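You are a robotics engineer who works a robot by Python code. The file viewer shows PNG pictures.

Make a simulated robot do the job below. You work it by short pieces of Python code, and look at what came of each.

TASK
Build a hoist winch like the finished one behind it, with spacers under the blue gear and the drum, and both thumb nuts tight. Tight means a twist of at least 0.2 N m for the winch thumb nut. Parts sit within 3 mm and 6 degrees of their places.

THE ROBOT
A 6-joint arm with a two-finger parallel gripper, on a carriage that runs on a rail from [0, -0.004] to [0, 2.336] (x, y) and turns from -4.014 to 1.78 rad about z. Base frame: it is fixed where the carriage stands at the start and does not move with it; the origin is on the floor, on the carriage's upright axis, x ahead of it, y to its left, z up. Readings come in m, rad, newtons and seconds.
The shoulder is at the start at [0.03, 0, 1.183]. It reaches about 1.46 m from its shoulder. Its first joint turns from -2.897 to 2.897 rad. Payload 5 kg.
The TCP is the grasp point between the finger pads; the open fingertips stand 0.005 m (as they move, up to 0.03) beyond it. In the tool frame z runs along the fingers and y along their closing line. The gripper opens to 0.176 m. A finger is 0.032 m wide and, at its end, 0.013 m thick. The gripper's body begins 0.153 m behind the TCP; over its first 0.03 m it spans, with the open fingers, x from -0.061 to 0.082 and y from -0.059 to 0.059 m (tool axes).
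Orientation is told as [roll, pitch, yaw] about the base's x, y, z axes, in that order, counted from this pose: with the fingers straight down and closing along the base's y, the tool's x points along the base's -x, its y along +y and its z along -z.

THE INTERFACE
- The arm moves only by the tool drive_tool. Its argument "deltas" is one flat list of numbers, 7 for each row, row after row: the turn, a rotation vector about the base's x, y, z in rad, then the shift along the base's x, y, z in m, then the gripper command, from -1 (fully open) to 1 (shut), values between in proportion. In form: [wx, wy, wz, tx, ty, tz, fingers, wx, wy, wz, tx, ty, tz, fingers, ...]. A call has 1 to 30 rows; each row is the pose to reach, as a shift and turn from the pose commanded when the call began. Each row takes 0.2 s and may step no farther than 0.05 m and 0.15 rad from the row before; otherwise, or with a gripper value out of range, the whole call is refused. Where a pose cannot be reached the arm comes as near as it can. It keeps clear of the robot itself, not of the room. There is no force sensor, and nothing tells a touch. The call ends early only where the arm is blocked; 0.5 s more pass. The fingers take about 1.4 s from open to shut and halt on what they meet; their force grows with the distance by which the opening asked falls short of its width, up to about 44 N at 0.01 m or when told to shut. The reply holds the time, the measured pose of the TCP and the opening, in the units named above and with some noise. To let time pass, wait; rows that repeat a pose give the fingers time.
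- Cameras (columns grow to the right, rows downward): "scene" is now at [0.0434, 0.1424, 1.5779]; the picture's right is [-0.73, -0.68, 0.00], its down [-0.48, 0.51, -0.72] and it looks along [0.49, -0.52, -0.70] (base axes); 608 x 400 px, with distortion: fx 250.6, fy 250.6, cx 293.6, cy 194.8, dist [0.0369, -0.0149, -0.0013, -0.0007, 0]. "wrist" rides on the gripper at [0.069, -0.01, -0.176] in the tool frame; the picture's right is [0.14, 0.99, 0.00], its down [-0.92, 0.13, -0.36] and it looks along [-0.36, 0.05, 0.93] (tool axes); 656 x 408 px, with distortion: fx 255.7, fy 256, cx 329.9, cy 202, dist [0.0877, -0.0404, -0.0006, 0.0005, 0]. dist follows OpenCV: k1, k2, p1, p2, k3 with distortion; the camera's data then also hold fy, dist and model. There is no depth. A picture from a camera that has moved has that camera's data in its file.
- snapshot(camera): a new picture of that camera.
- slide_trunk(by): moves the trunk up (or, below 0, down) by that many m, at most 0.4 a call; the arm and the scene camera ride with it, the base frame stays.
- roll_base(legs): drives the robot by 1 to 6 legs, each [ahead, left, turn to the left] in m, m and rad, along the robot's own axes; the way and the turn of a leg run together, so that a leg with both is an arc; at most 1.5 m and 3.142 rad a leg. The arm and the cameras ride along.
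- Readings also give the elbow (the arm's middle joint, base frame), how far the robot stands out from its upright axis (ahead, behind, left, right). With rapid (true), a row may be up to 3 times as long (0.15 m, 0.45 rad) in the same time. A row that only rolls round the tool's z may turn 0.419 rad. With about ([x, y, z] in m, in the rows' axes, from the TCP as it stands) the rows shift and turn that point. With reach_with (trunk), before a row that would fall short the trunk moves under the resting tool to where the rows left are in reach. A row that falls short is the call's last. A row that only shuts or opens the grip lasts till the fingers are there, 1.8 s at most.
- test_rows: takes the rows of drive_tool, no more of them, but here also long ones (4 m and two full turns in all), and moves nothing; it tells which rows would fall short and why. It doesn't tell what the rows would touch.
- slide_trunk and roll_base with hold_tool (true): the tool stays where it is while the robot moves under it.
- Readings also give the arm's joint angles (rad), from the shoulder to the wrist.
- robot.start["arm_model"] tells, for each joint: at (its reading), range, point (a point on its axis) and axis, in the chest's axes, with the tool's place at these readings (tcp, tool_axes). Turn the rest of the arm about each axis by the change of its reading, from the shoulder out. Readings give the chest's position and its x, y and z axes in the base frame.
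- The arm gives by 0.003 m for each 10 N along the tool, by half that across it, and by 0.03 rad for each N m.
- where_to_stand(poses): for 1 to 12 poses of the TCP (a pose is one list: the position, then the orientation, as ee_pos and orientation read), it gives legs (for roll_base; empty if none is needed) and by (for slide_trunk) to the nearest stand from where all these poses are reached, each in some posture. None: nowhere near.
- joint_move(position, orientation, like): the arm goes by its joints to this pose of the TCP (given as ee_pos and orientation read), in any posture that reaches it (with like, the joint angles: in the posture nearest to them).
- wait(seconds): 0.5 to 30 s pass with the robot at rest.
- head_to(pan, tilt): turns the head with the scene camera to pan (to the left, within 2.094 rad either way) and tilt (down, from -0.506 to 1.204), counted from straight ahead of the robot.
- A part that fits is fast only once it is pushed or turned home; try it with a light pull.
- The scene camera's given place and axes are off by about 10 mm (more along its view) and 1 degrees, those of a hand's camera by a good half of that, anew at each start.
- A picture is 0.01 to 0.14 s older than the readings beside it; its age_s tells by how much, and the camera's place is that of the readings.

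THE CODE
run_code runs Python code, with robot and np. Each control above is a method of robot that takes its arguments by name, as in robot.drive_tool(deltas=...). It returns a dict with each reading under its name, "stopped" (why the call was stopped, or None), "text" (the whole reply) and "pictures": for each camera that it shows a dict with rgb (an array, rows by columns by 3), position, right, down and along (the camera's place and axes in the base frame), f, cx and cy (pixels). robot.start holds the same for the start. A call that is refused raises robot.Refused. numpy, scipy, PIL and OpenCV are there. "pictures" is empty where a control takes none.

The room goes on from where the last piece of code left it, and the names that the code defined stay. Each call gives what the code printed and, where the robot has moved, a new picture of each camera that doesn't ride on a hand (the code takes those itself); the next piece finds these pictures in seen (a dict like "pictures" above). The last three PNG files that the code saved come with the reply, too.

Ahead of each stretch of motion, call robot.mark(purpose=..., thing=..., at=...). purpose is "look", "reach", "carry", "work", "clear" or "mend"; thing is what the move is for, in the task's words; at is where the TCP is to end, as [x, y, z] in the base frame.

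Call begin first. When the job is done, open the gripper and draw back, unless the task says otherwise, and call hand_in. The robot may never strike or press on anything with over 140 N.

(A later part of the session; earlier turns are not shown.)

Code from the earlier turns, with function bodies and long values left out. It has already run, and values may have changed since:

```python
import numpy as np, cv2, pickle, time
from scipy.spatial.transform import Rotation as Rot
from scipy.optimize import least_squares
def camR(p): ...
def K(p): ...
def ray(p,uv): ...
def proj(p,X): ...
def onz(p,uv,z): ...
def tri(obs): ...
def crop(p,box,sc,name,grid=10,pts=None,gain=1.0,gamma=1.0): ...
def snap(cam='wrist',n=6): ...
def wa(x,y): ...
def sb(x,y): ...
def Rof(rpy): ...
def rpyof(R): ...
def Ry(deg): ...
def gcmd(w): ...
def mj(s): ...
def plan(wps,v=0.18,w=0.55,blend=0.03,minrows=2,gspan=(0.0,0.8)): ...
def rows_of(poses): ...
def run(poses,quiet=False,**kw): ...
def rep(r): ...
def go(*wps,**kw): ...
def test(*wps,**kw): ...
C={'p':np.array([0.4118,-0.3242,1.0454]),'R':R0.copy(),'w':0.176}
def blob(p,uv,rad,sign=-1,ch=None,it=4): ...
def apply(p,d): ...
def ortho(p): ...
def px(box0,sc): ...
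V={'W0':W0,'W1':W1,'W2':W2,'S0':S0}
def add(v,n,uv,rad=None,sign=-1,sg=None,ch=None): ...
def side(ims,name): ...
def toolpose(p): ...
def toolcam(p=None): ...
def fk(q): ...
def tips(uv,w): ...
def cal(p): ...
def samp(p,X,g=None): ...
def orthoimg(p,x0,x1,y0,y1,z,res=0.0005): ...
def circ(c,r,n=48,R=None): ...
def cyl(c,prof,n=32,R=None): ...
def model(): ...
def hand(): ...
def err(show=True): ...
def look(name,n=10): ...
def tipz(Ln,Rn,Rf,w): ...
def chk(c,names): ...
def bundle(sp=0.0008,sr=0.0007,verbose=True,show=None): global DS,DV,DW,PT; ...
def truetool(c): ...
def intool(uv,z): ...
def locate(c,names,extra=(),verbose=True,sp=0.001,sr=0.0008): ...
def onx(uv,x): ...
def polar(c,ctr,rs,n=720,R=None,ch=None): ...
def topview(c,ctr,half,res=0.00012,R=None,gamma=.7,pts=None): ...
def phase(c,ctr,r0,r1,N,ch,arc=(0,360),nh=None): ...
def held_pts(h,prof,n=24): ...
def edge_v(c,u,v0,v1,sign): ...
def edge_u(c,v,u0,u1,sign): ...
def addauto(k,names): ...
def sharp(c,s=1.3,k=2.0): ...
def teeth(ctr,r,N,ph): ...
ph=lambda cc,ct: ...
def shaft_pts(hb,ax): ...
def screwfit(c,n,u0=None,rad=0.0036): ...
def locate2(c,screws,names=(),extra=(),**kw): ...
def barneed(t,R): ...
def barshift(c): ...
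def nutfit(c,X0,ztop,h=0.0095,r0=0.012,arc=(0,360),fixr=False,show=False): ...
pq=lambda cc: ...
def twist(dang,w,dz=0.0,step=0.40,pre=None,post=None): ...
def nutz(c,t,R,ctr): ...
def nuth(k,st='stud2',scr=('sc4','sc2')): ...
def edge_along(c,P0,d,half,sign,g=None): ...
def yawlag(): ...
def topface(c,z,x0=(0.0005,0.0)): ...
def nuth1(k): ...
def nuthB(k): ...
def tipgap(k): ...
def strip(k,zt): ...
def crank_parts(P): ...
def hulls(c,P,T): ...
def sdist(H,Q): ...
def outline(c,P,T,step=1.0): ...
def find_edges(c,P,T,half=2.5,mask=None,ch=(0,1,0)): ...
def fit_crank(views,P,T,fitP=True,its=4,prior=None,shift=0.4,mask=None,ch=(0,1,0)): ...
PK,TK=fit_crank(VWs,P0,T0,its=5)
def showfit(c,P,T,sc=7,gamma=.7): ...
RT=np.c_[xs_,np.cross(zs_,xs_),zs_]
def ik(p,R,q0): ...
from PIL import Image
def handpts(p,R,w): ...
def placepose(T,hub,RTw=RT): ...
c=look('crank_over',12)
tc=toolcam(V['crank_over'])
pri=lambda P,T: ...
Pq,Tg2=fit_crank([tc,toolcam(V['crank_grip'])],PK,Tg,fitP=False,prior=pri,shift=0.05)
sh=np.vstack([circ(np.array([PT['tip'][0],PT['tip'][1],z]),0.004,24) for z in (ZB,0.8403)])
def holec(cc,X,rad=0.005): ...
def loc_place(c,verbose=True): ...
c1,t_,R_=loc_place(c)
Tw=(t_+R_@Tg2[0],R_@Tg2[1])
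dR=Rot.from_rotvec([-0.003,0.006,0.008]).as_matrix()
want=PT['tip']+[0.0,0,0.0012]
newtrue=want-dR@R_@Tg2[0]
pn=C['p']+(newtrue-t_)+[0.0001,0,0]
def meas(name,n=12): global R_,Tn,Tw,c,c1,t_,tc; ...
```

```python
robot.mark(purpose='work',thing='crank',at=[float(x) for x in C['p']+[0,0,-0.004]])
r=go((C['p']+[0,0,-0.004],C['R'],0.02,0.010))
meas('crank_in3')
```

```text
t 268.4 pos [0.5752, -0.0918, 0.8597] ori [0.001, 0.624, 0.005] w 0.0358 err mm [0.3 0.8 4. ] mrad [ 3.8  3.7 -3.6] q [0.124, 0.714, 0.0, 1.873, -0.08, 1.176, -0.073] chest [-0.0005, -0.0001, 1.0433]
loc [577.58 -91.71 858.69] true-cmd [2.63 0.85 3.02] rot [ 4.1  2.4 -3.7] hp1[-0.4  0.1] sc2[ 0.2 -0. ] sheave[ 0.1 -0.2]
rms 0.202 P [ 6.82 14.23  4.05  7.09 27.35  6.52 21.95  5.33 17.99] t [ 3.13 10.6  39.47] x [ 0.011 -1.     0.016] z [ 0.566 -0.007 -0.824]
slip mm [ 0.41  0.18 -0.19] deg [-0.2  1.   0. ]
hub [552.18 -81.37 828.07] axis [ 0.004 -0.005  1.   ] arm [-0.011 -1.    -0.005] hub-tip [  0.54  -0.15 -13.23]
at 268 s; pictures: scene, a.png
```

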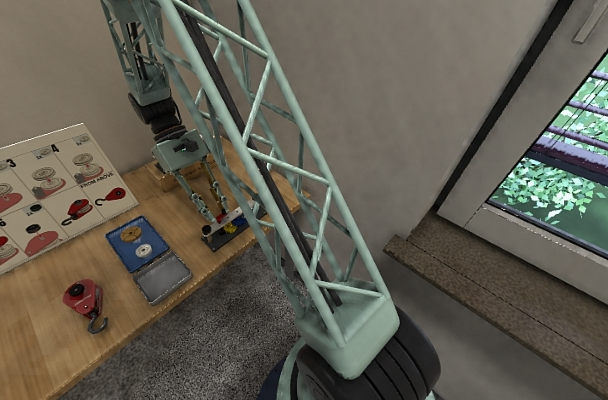

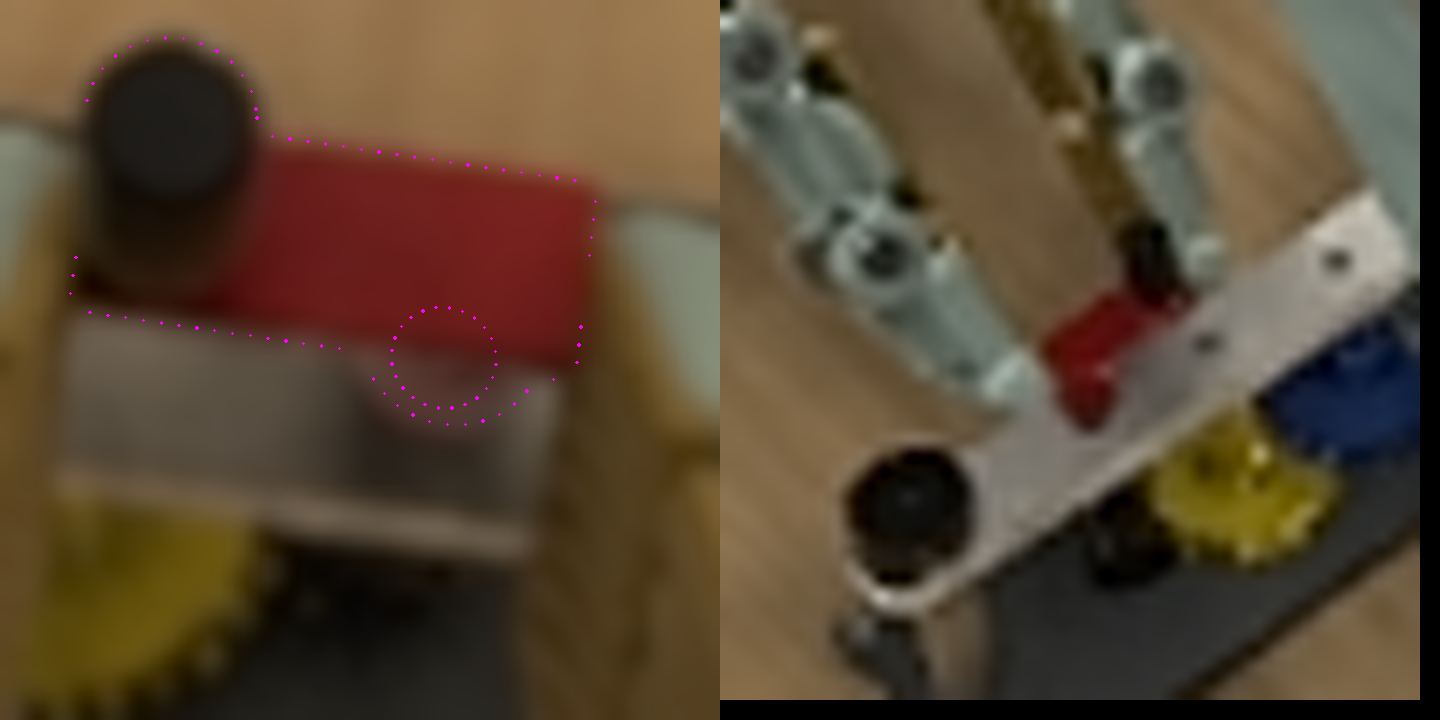

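```python
r=go((C['p']+[-0.001,0,-0.0035],C['R'],0.02,0.012))
meas('crank_in4')
```

```text
t 269.3 pos [0.5751, -0.0916, 0.8595] ori [0.001, 0.63, 0.005] w 0.0358 err mm [1.2 1.  7.3] mrad [ 3.7  9.7 -3.6] q [0.122, 0.717, 0.0, 1.868, -0.082, 1.183, -0.072] chest [-0.0007, -0.0001, 1.0433]
skip hp1
skip hp1
loc [618.48 -96.22 833.67] true-cmd [ 44.53  -3.67 -18.5 ] rot [ 52.8   3.9 181.5] sc2[-0.1  0.2] sheave[ 0.1 -0.3]
rms 0.184 P [ 6.82 14.23  4.05  7.09 27.35  6.52 21.95  5.33 17.99] t [ 3.11 10.64 38.93] x [ 0.009 -1.     0.013] z [ 0.581 -0.006 -0.814]
slip mm [ 0.38  0.22 -0.73] deg [-0.  -0.1 -0.1]
hub [591.44 -89.26 803.51] axis [ 0.011 -0.053  0.999] arm [ 0.173 -0.983 -0.054] hub-tip [ 39.8   -8.04 -37.79]
at 269 s; pictures: scene, a.png
```

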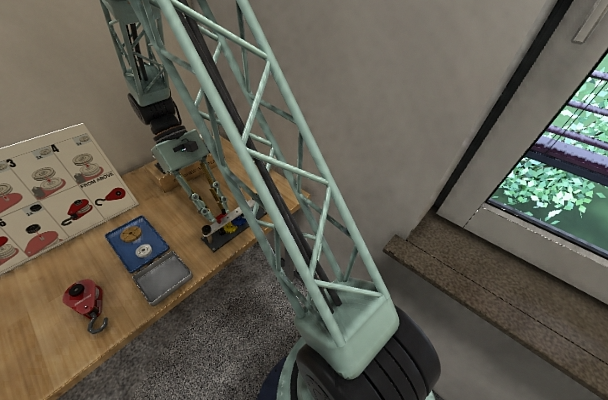

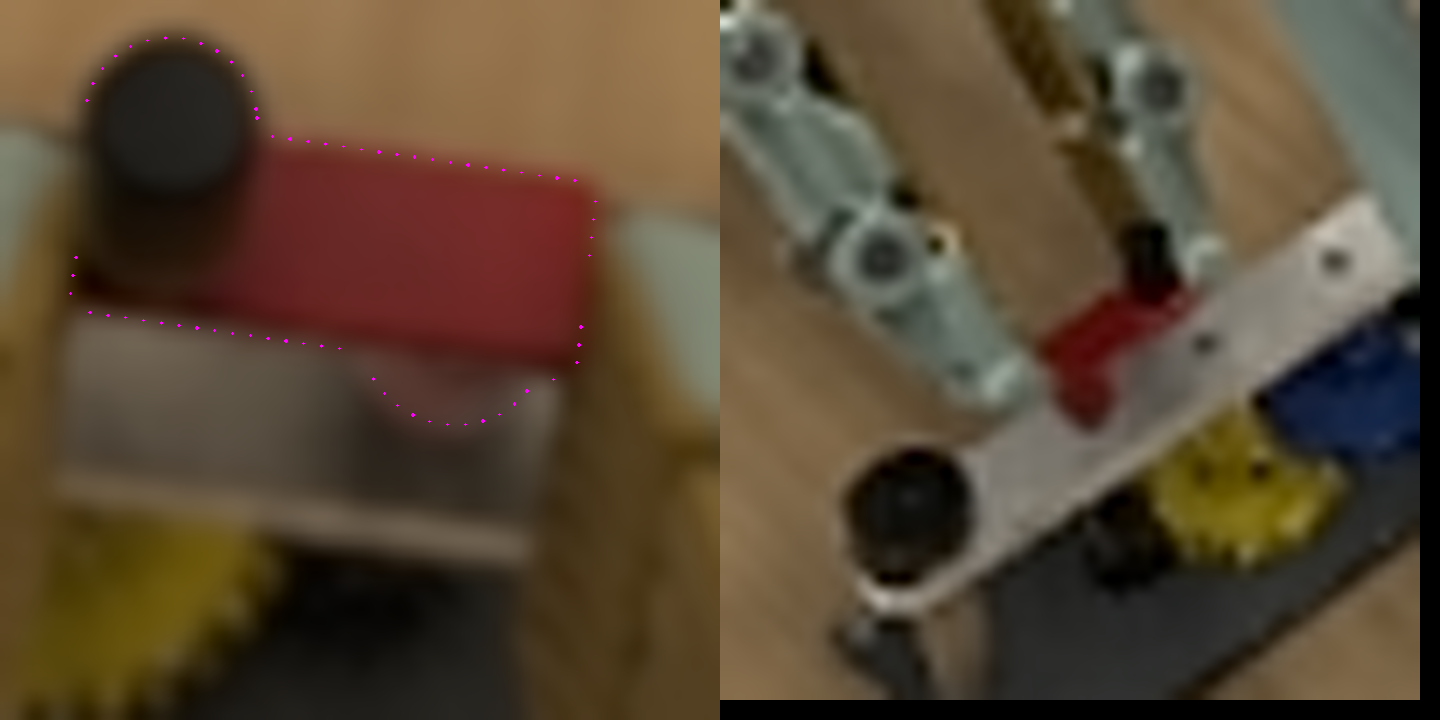

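```python
ca=cal(V['crank_in3']);cb=cal(V['crank_in4'])
pts=lambda cc:proj(cc,np.array([PT['hp1'],PT['sc2'],PT['nuttop1']]))
a=crop(ca,(150,145,280,245),5,None,grid=0,gamma=.7,pts=pts(ca));b=crop(cb,(150,145,280,245),5,None,grid=0,gamma=.7,pts=pts(cb))
im=Image.new('RGB',(a.width*2,a.height));im.paste(a,(0,0));im.paste(b,(a.width,0));im.save('a.png')
print(ca['position'],cb['position'],Rot.from_matrix(camR(cb)@camR(ca).T).as_rotvec())
Image.fromarray(np.clip(cb['rgb'],0,255).astype(np.uint8)).resize((1312,816),Image.LANCZOS).save('b.png')
print(holec(ca,PT['sheave']),holec(cb,PT['sheave']),screwfit(ca,'sc2'),screwfit(cb,'sc2'))
```

```text
[ 0.6177101  -0.10038022  1.04457542] [ 0.61902293 -0.09918749  1.04311166] [-0.00018921  0.00914282  0.00190081]
[530.20894273 349.2106492 ] [530.97514314 350.44874339] [178.26873552 194.01899808] [195.78079833 145.3342481 ]
at 269 s; pictures: a.png, b.png
```

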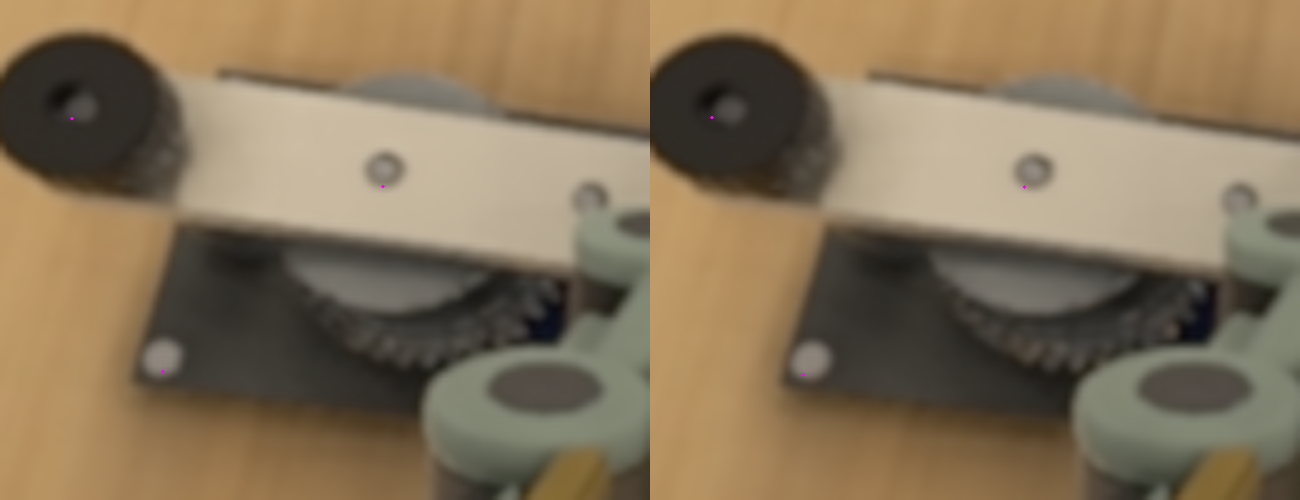

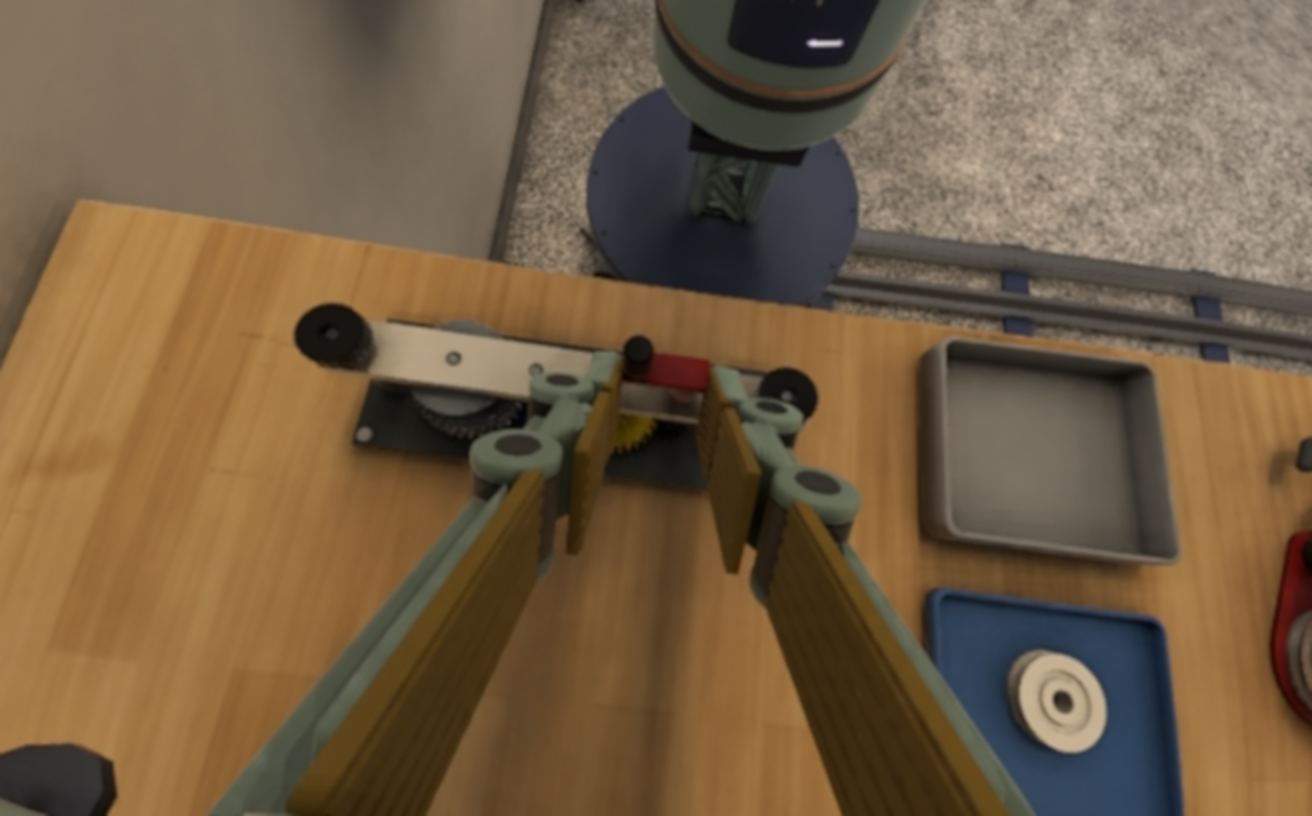

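```python
zt=C['R'][:,2]
p1=C['p']+[0.0015,0,0.007]
pend=p1-0.05*zt+[0.005,0,0.085]
robot.mark(purpose='clear',thing='crank',at=[float(x) for x in pend])
r=go((p1,C['R'],0.02,0.025))
r=run([(C['p'],C['R'],0.047)])
c=look('crank_rel',8);tc=toolcam(V['crank_rel'])
a=crop(tc,(300,160,370,230),10,'a.png',grid=0,gamma=.8,pts=outline(tc,PK,Tg2,1.5)[0])
W3=[(p1-0.045*zt,C['R'],0.047,0.08),(pend,C['R'],0.09)]
print(test(*W3))
```

```text
t 270.1 pos [0.575, -0.0916, 0.8597] ori [-0.003, 0.624, 0.006] w 0.0358 err mm [-0.4  1.   0.5] mrad [ 0.5  3.6 -0.3] q [0.122, 0.714, 0.0, 1.873, -0.082, 1.178, -0.07] chest [-0.0005, 0.0, 1.043]
t 270.9 pos [0.575, -0.0914, 0.8577] ori [-0.003, 0.624, 0.006] w 0.0471 err mm [-0.4  1.2 -1.5] mrad [ 0.5  3.6 -0.3] q [0.122, 0.714, 0.0, 1.873, -0.082, 1.176, -0.07] chest [-0.0003, -0.0001, 1.0431]
every row is in reach
at 271 s; pictures: scene, a.png
```

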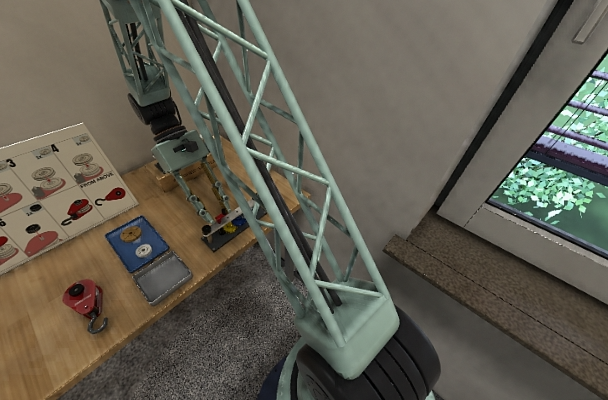

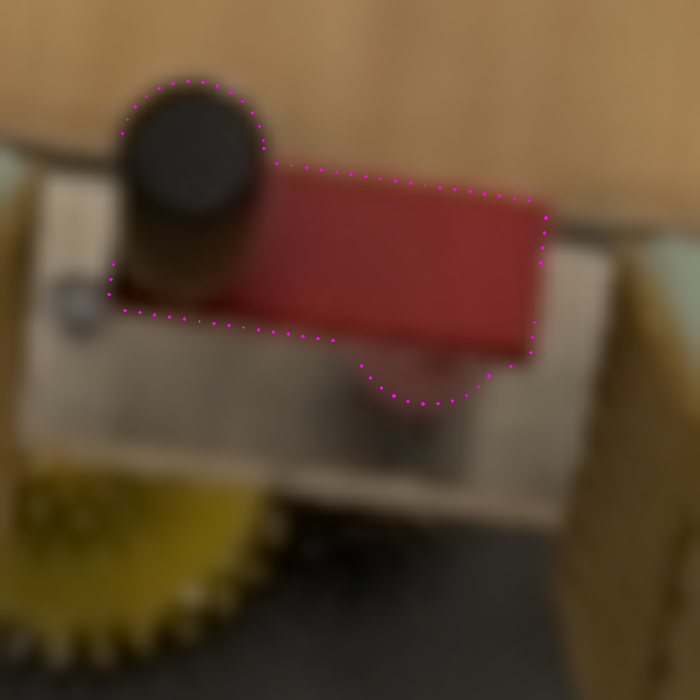

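```python
r=go(*W3)
c=look('final',16)
Image.fromarray(np.clip(c['rgb'],0,255).astype(np.uint8)).resize((1312,816),Image.LANCZOS).save('b.png')
s_=apply(ortho(snap('scene',24)),DS);V['final_s']=s_
crop(s_,(135,125,285,265),8,'a.png',grid=0,gamma=.8)
u=proj(c,np.array([.5516,-.133,.8]))[0].astype(int)
crop(c,(u[0]-110,max(0,u[1]-55),u[0]+110,max(0,u[1]-55)+110),6,'c.png',grid=0,gamma=.7)
None
```

```text
t 273.0 pos [0.6107, -0.0899, 0.9829] ori [-0.005, 0.618, 0.006] w 0.0896 err mm [ 1.2  2.3 -2. ] mrad [-1.1 -2.4  0.9] q [0.113, 0.609, 0.0, 1.731, -0.073, 1.417, -0.086] chest [-0.0002, -0.0001, 1.0431]
at 273 s; pictures: scene, b.png, a.png, c.png
```

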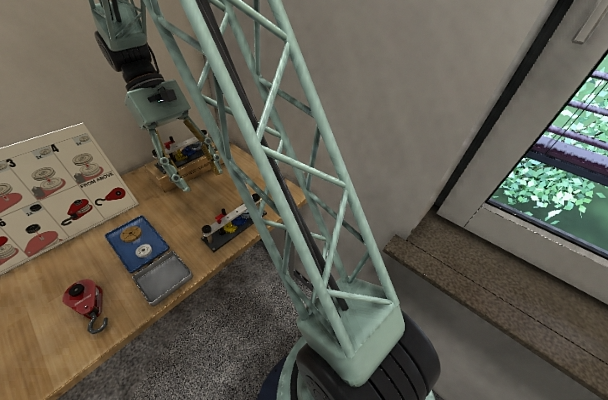

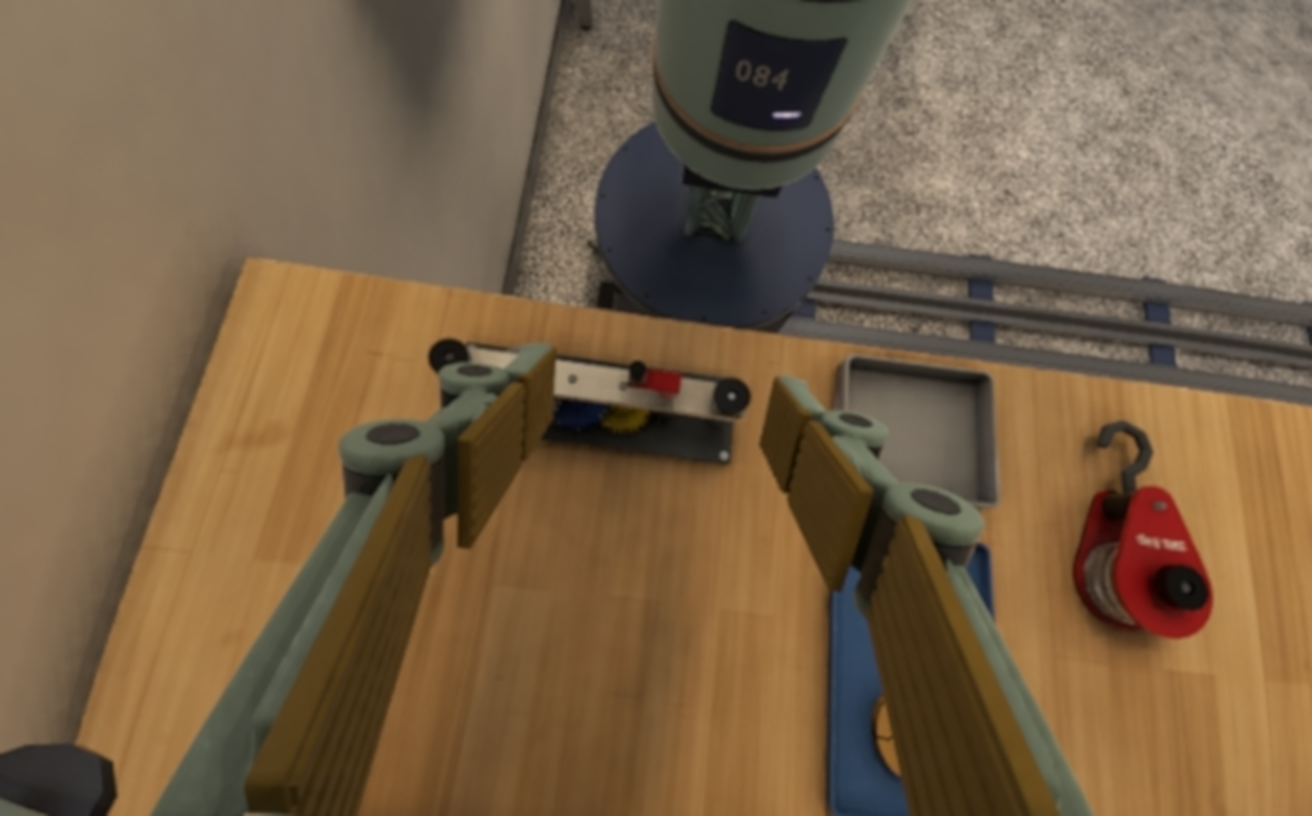

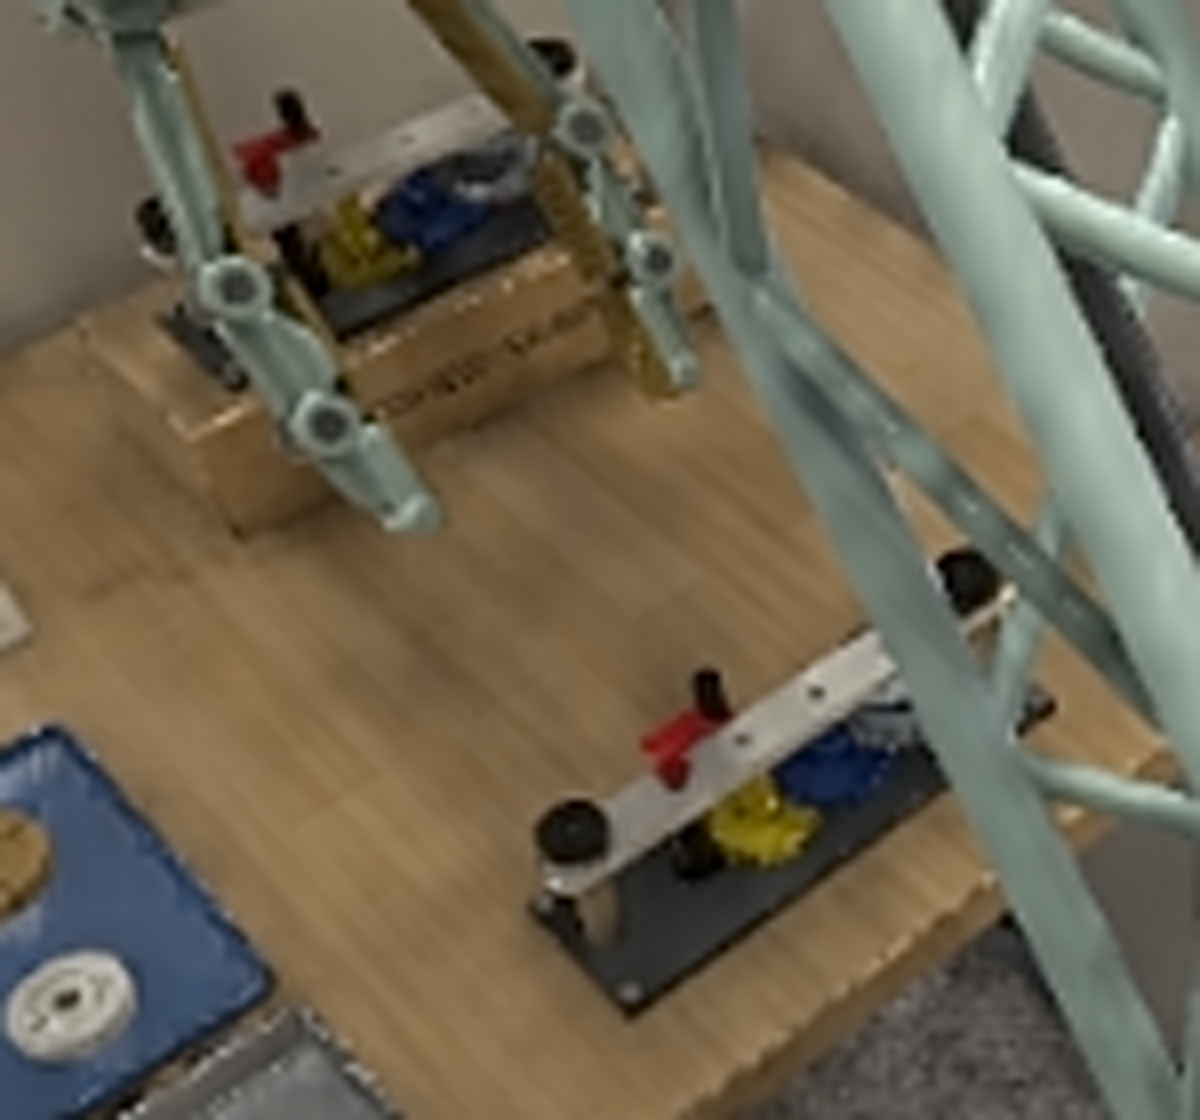

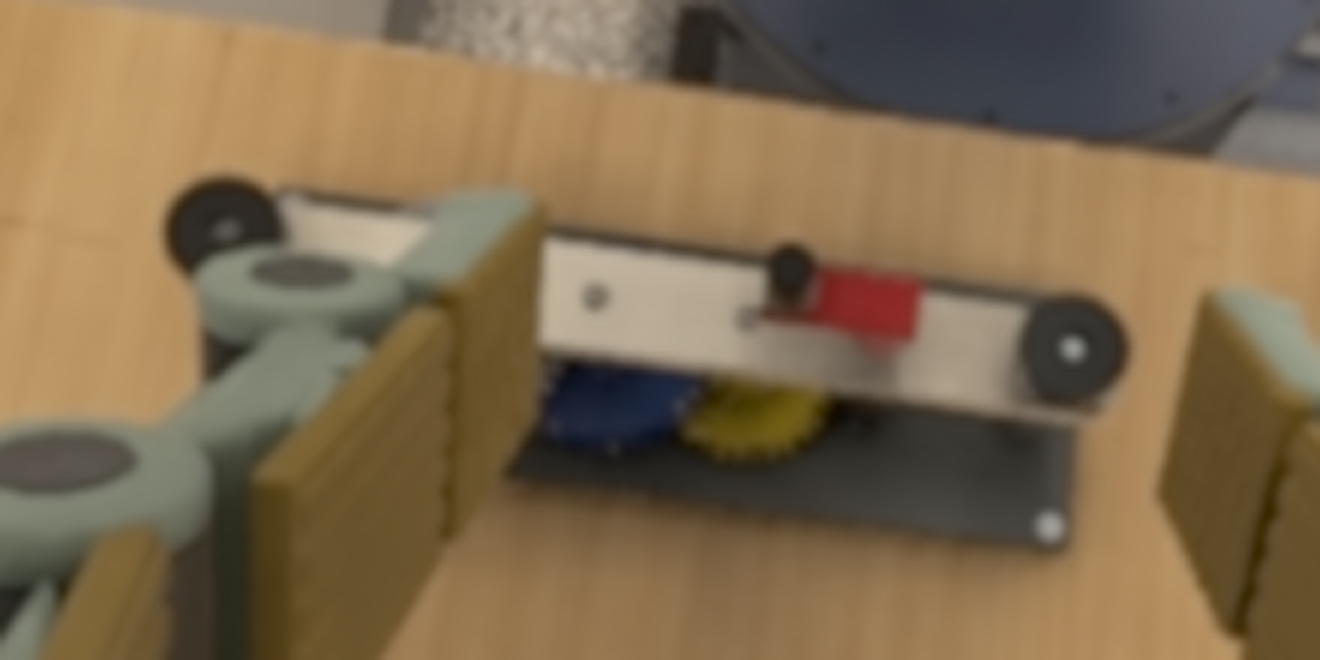

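```python
print({k:np.round(v,4) for k,v in PT.items() if k.startswith('ssc') or k.startswith('hp')})
Tm=(np.array([.5516,-.0812,.8283]),RT)
def dark(cc,u,r=2.6):
    return np.array(blob(cc,np.array(u,float),r,-1,it=6))
def cmp(X3,X2,u3,u2,label):
    b3=dark(s_,u3);b2=dark(s_,u2)
    d=((b3-proj(s_,X3)[0])+(b2-proj(s_,X2)[0]))/2
    cc=dict(s_);cc['cx']=s_['cx']+d[0];cc['cy']=s_['cy']+d[1]
    print(label,'holes',b3.round(2),b2.round(2),'shift',d.round(2))
    off=X3-PT['hp3'];ims=[]
    # red centroid vs model
    u=proj(cc,Tm[0]+off+[0,-.008,.013])[0];x0,y0=int(u[0]-11),int(u[1]-11)
    g=s_['rgb'][y0:y0+22,x0:x0+22].astype(float);w=np.clip((g[...,0]-g[...,1])/np.maximum(g[...,0],25)-0.35,0,0.35)
    ys,xs=np.mgrid[y0:y0+22,x0:x0+22];cen=np.array([(w*xs).sum(),(w*ys).sum()])/w.sum()
    s=least_squares(lambda x:proj(cc,np.array([X3[0],x[0],x[1]]))[0]-cen,[X3[1]+.02,X3[2]+.02],x_scale=1e-3)
    print(label,'red centroid rel. to pin end: y,z mm',((s.x-X3[1:])*1e3).round(1))
    return crop(cc,(x0-6,y0-6,x0+28,y0+28),18,None,grid=0,gamma=.8,pts=outline(cc,PK,(Tm[0]+off,RT),.5)[0])
a=cmp(PT['hp3'],PT['hp2'],(135+742/8-.5,125+738/8-.5),(135+816/8-.5,125+692/8-.5),'mine')
us3=(135+334/8-.5,125+172/8-.5);us2=(135+408/8-.5,125+139/8-.5)
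X3=np.array(onz(s_,dark(s_,us3),0.8926)).ravel();X2=np.array(onz(s_,dark(s_,us2),0.8926)).ravel();print(X3,X2)
b=cmp(X3,X2,us3,us2,'sample')
im=Image.new('RGB',(a.width*2,a.height));im.paste(a,(0,0));im.paste(b,(a.width,0));im.save('a.png')
```

```text
{'ssc1': array([ 0.8878, -0.2898,  0.8361]), 'ssc2': array([ 0.8863, -0.0768,  0.838 ]), 'hp1': array([ 0.5516, -0.1845,  0.8206]), 'hp2': array([ 0.5516, -0.1485,  0.8206]), 'hp3': array([ 0.5516, -0.1126,  0.8206])}
mine holes [223.5  212.51] [236.58 211.14] shift [-2.1  -2.23]
mine red centroid rel. to pin end: y,z mm [20.5  7.1]
[ 0.91315011 -0.15896999  0.8926    ] [ 0.93573105 -0.20666072  0.8926    ]
sample holes [175.94 146.  ] [184.45 138.8 ] shift [0. 0.]
sample red centroid rel. to pin end: y,z mm [23.7 19.5]
at 273 s; pictures: a.png
```

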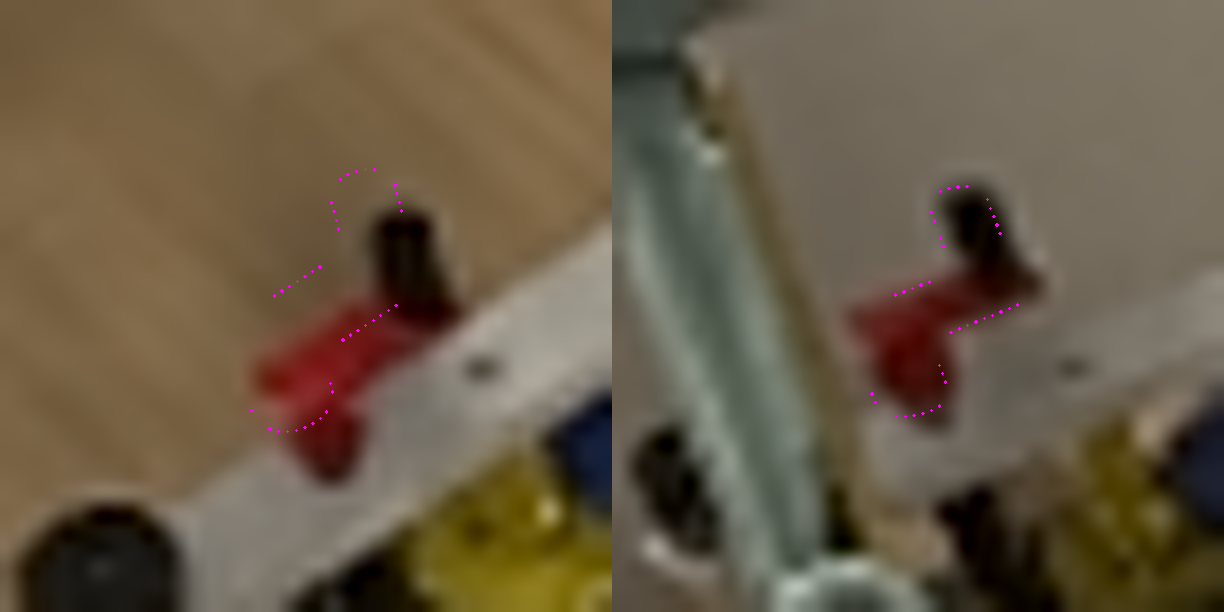

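```python
def dark(cc,u,r=1.8):
    g=cc['rgb'].astype(float).mean(-1);u=np.array(u,float)
    ys,xs=np.mgrid[int(round(u[1]))-2:int(round(u[1]))+3,int(round(u[0]))-2:int(round(u[0]))+3]
    m=np.hypot(xs-u[0],ys-u[1])<r;v=g[ys,xs];hi=np.percentile(v[m],70);w=np.clip(hi-v,0,None)*m
    return np.array([(w*xs).sum(),(w*ys).sum()])/w.sum()
a=cmp(PT['hp3'],PT['hp2'],(135+742/8-.5,125+738/8-.5),(135+816/8-.5,125+692/8-.5),'mine')
X3=np.array(onz(s_,dark(s_,us3),0.8926)).ravel();X2=np.array(onz(s_,dark(s_,us2),0.8926)).ravel();print(X3,X2)
b=cmp(X3,X2,us3,us2,'sample')
im=Image.new('RGB',(a.width*2,a.height));im.paste(a,(0,0));im.paste(b,(a.width,0));im.save('a.png')
```

```text
mine holes [227.14 217.16] [236.53 211.31] shift [-0.31  0.18]
mine red centroid rel. to pin end: y,z mm [24.2 21.8]
[ 0.91369895 -0.15860871  0.8926    ] [ 0.91508181 -0.19684514  0.8926    ]
sample holes [175.77 145.98] [184.97 141.91] shift [0. 0.]
sample red centroid rel. to pin end: y,z mm [23.2 19.2]
at 273 s; pictures: a.png
```

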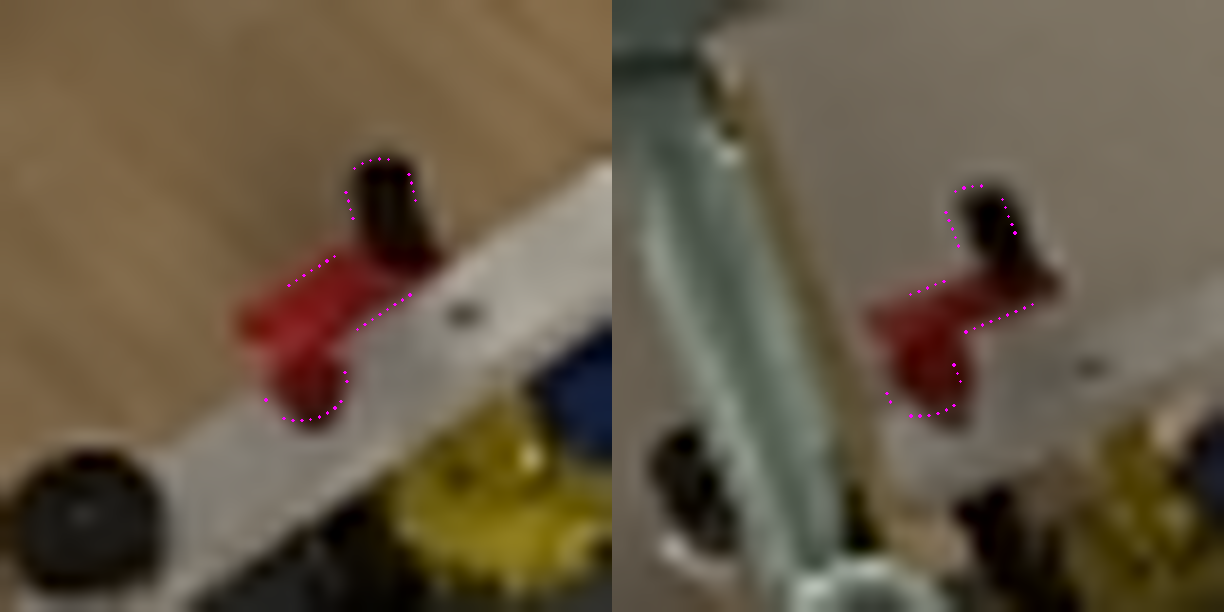

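Request:
hand_in()

```text
Handed in.
```

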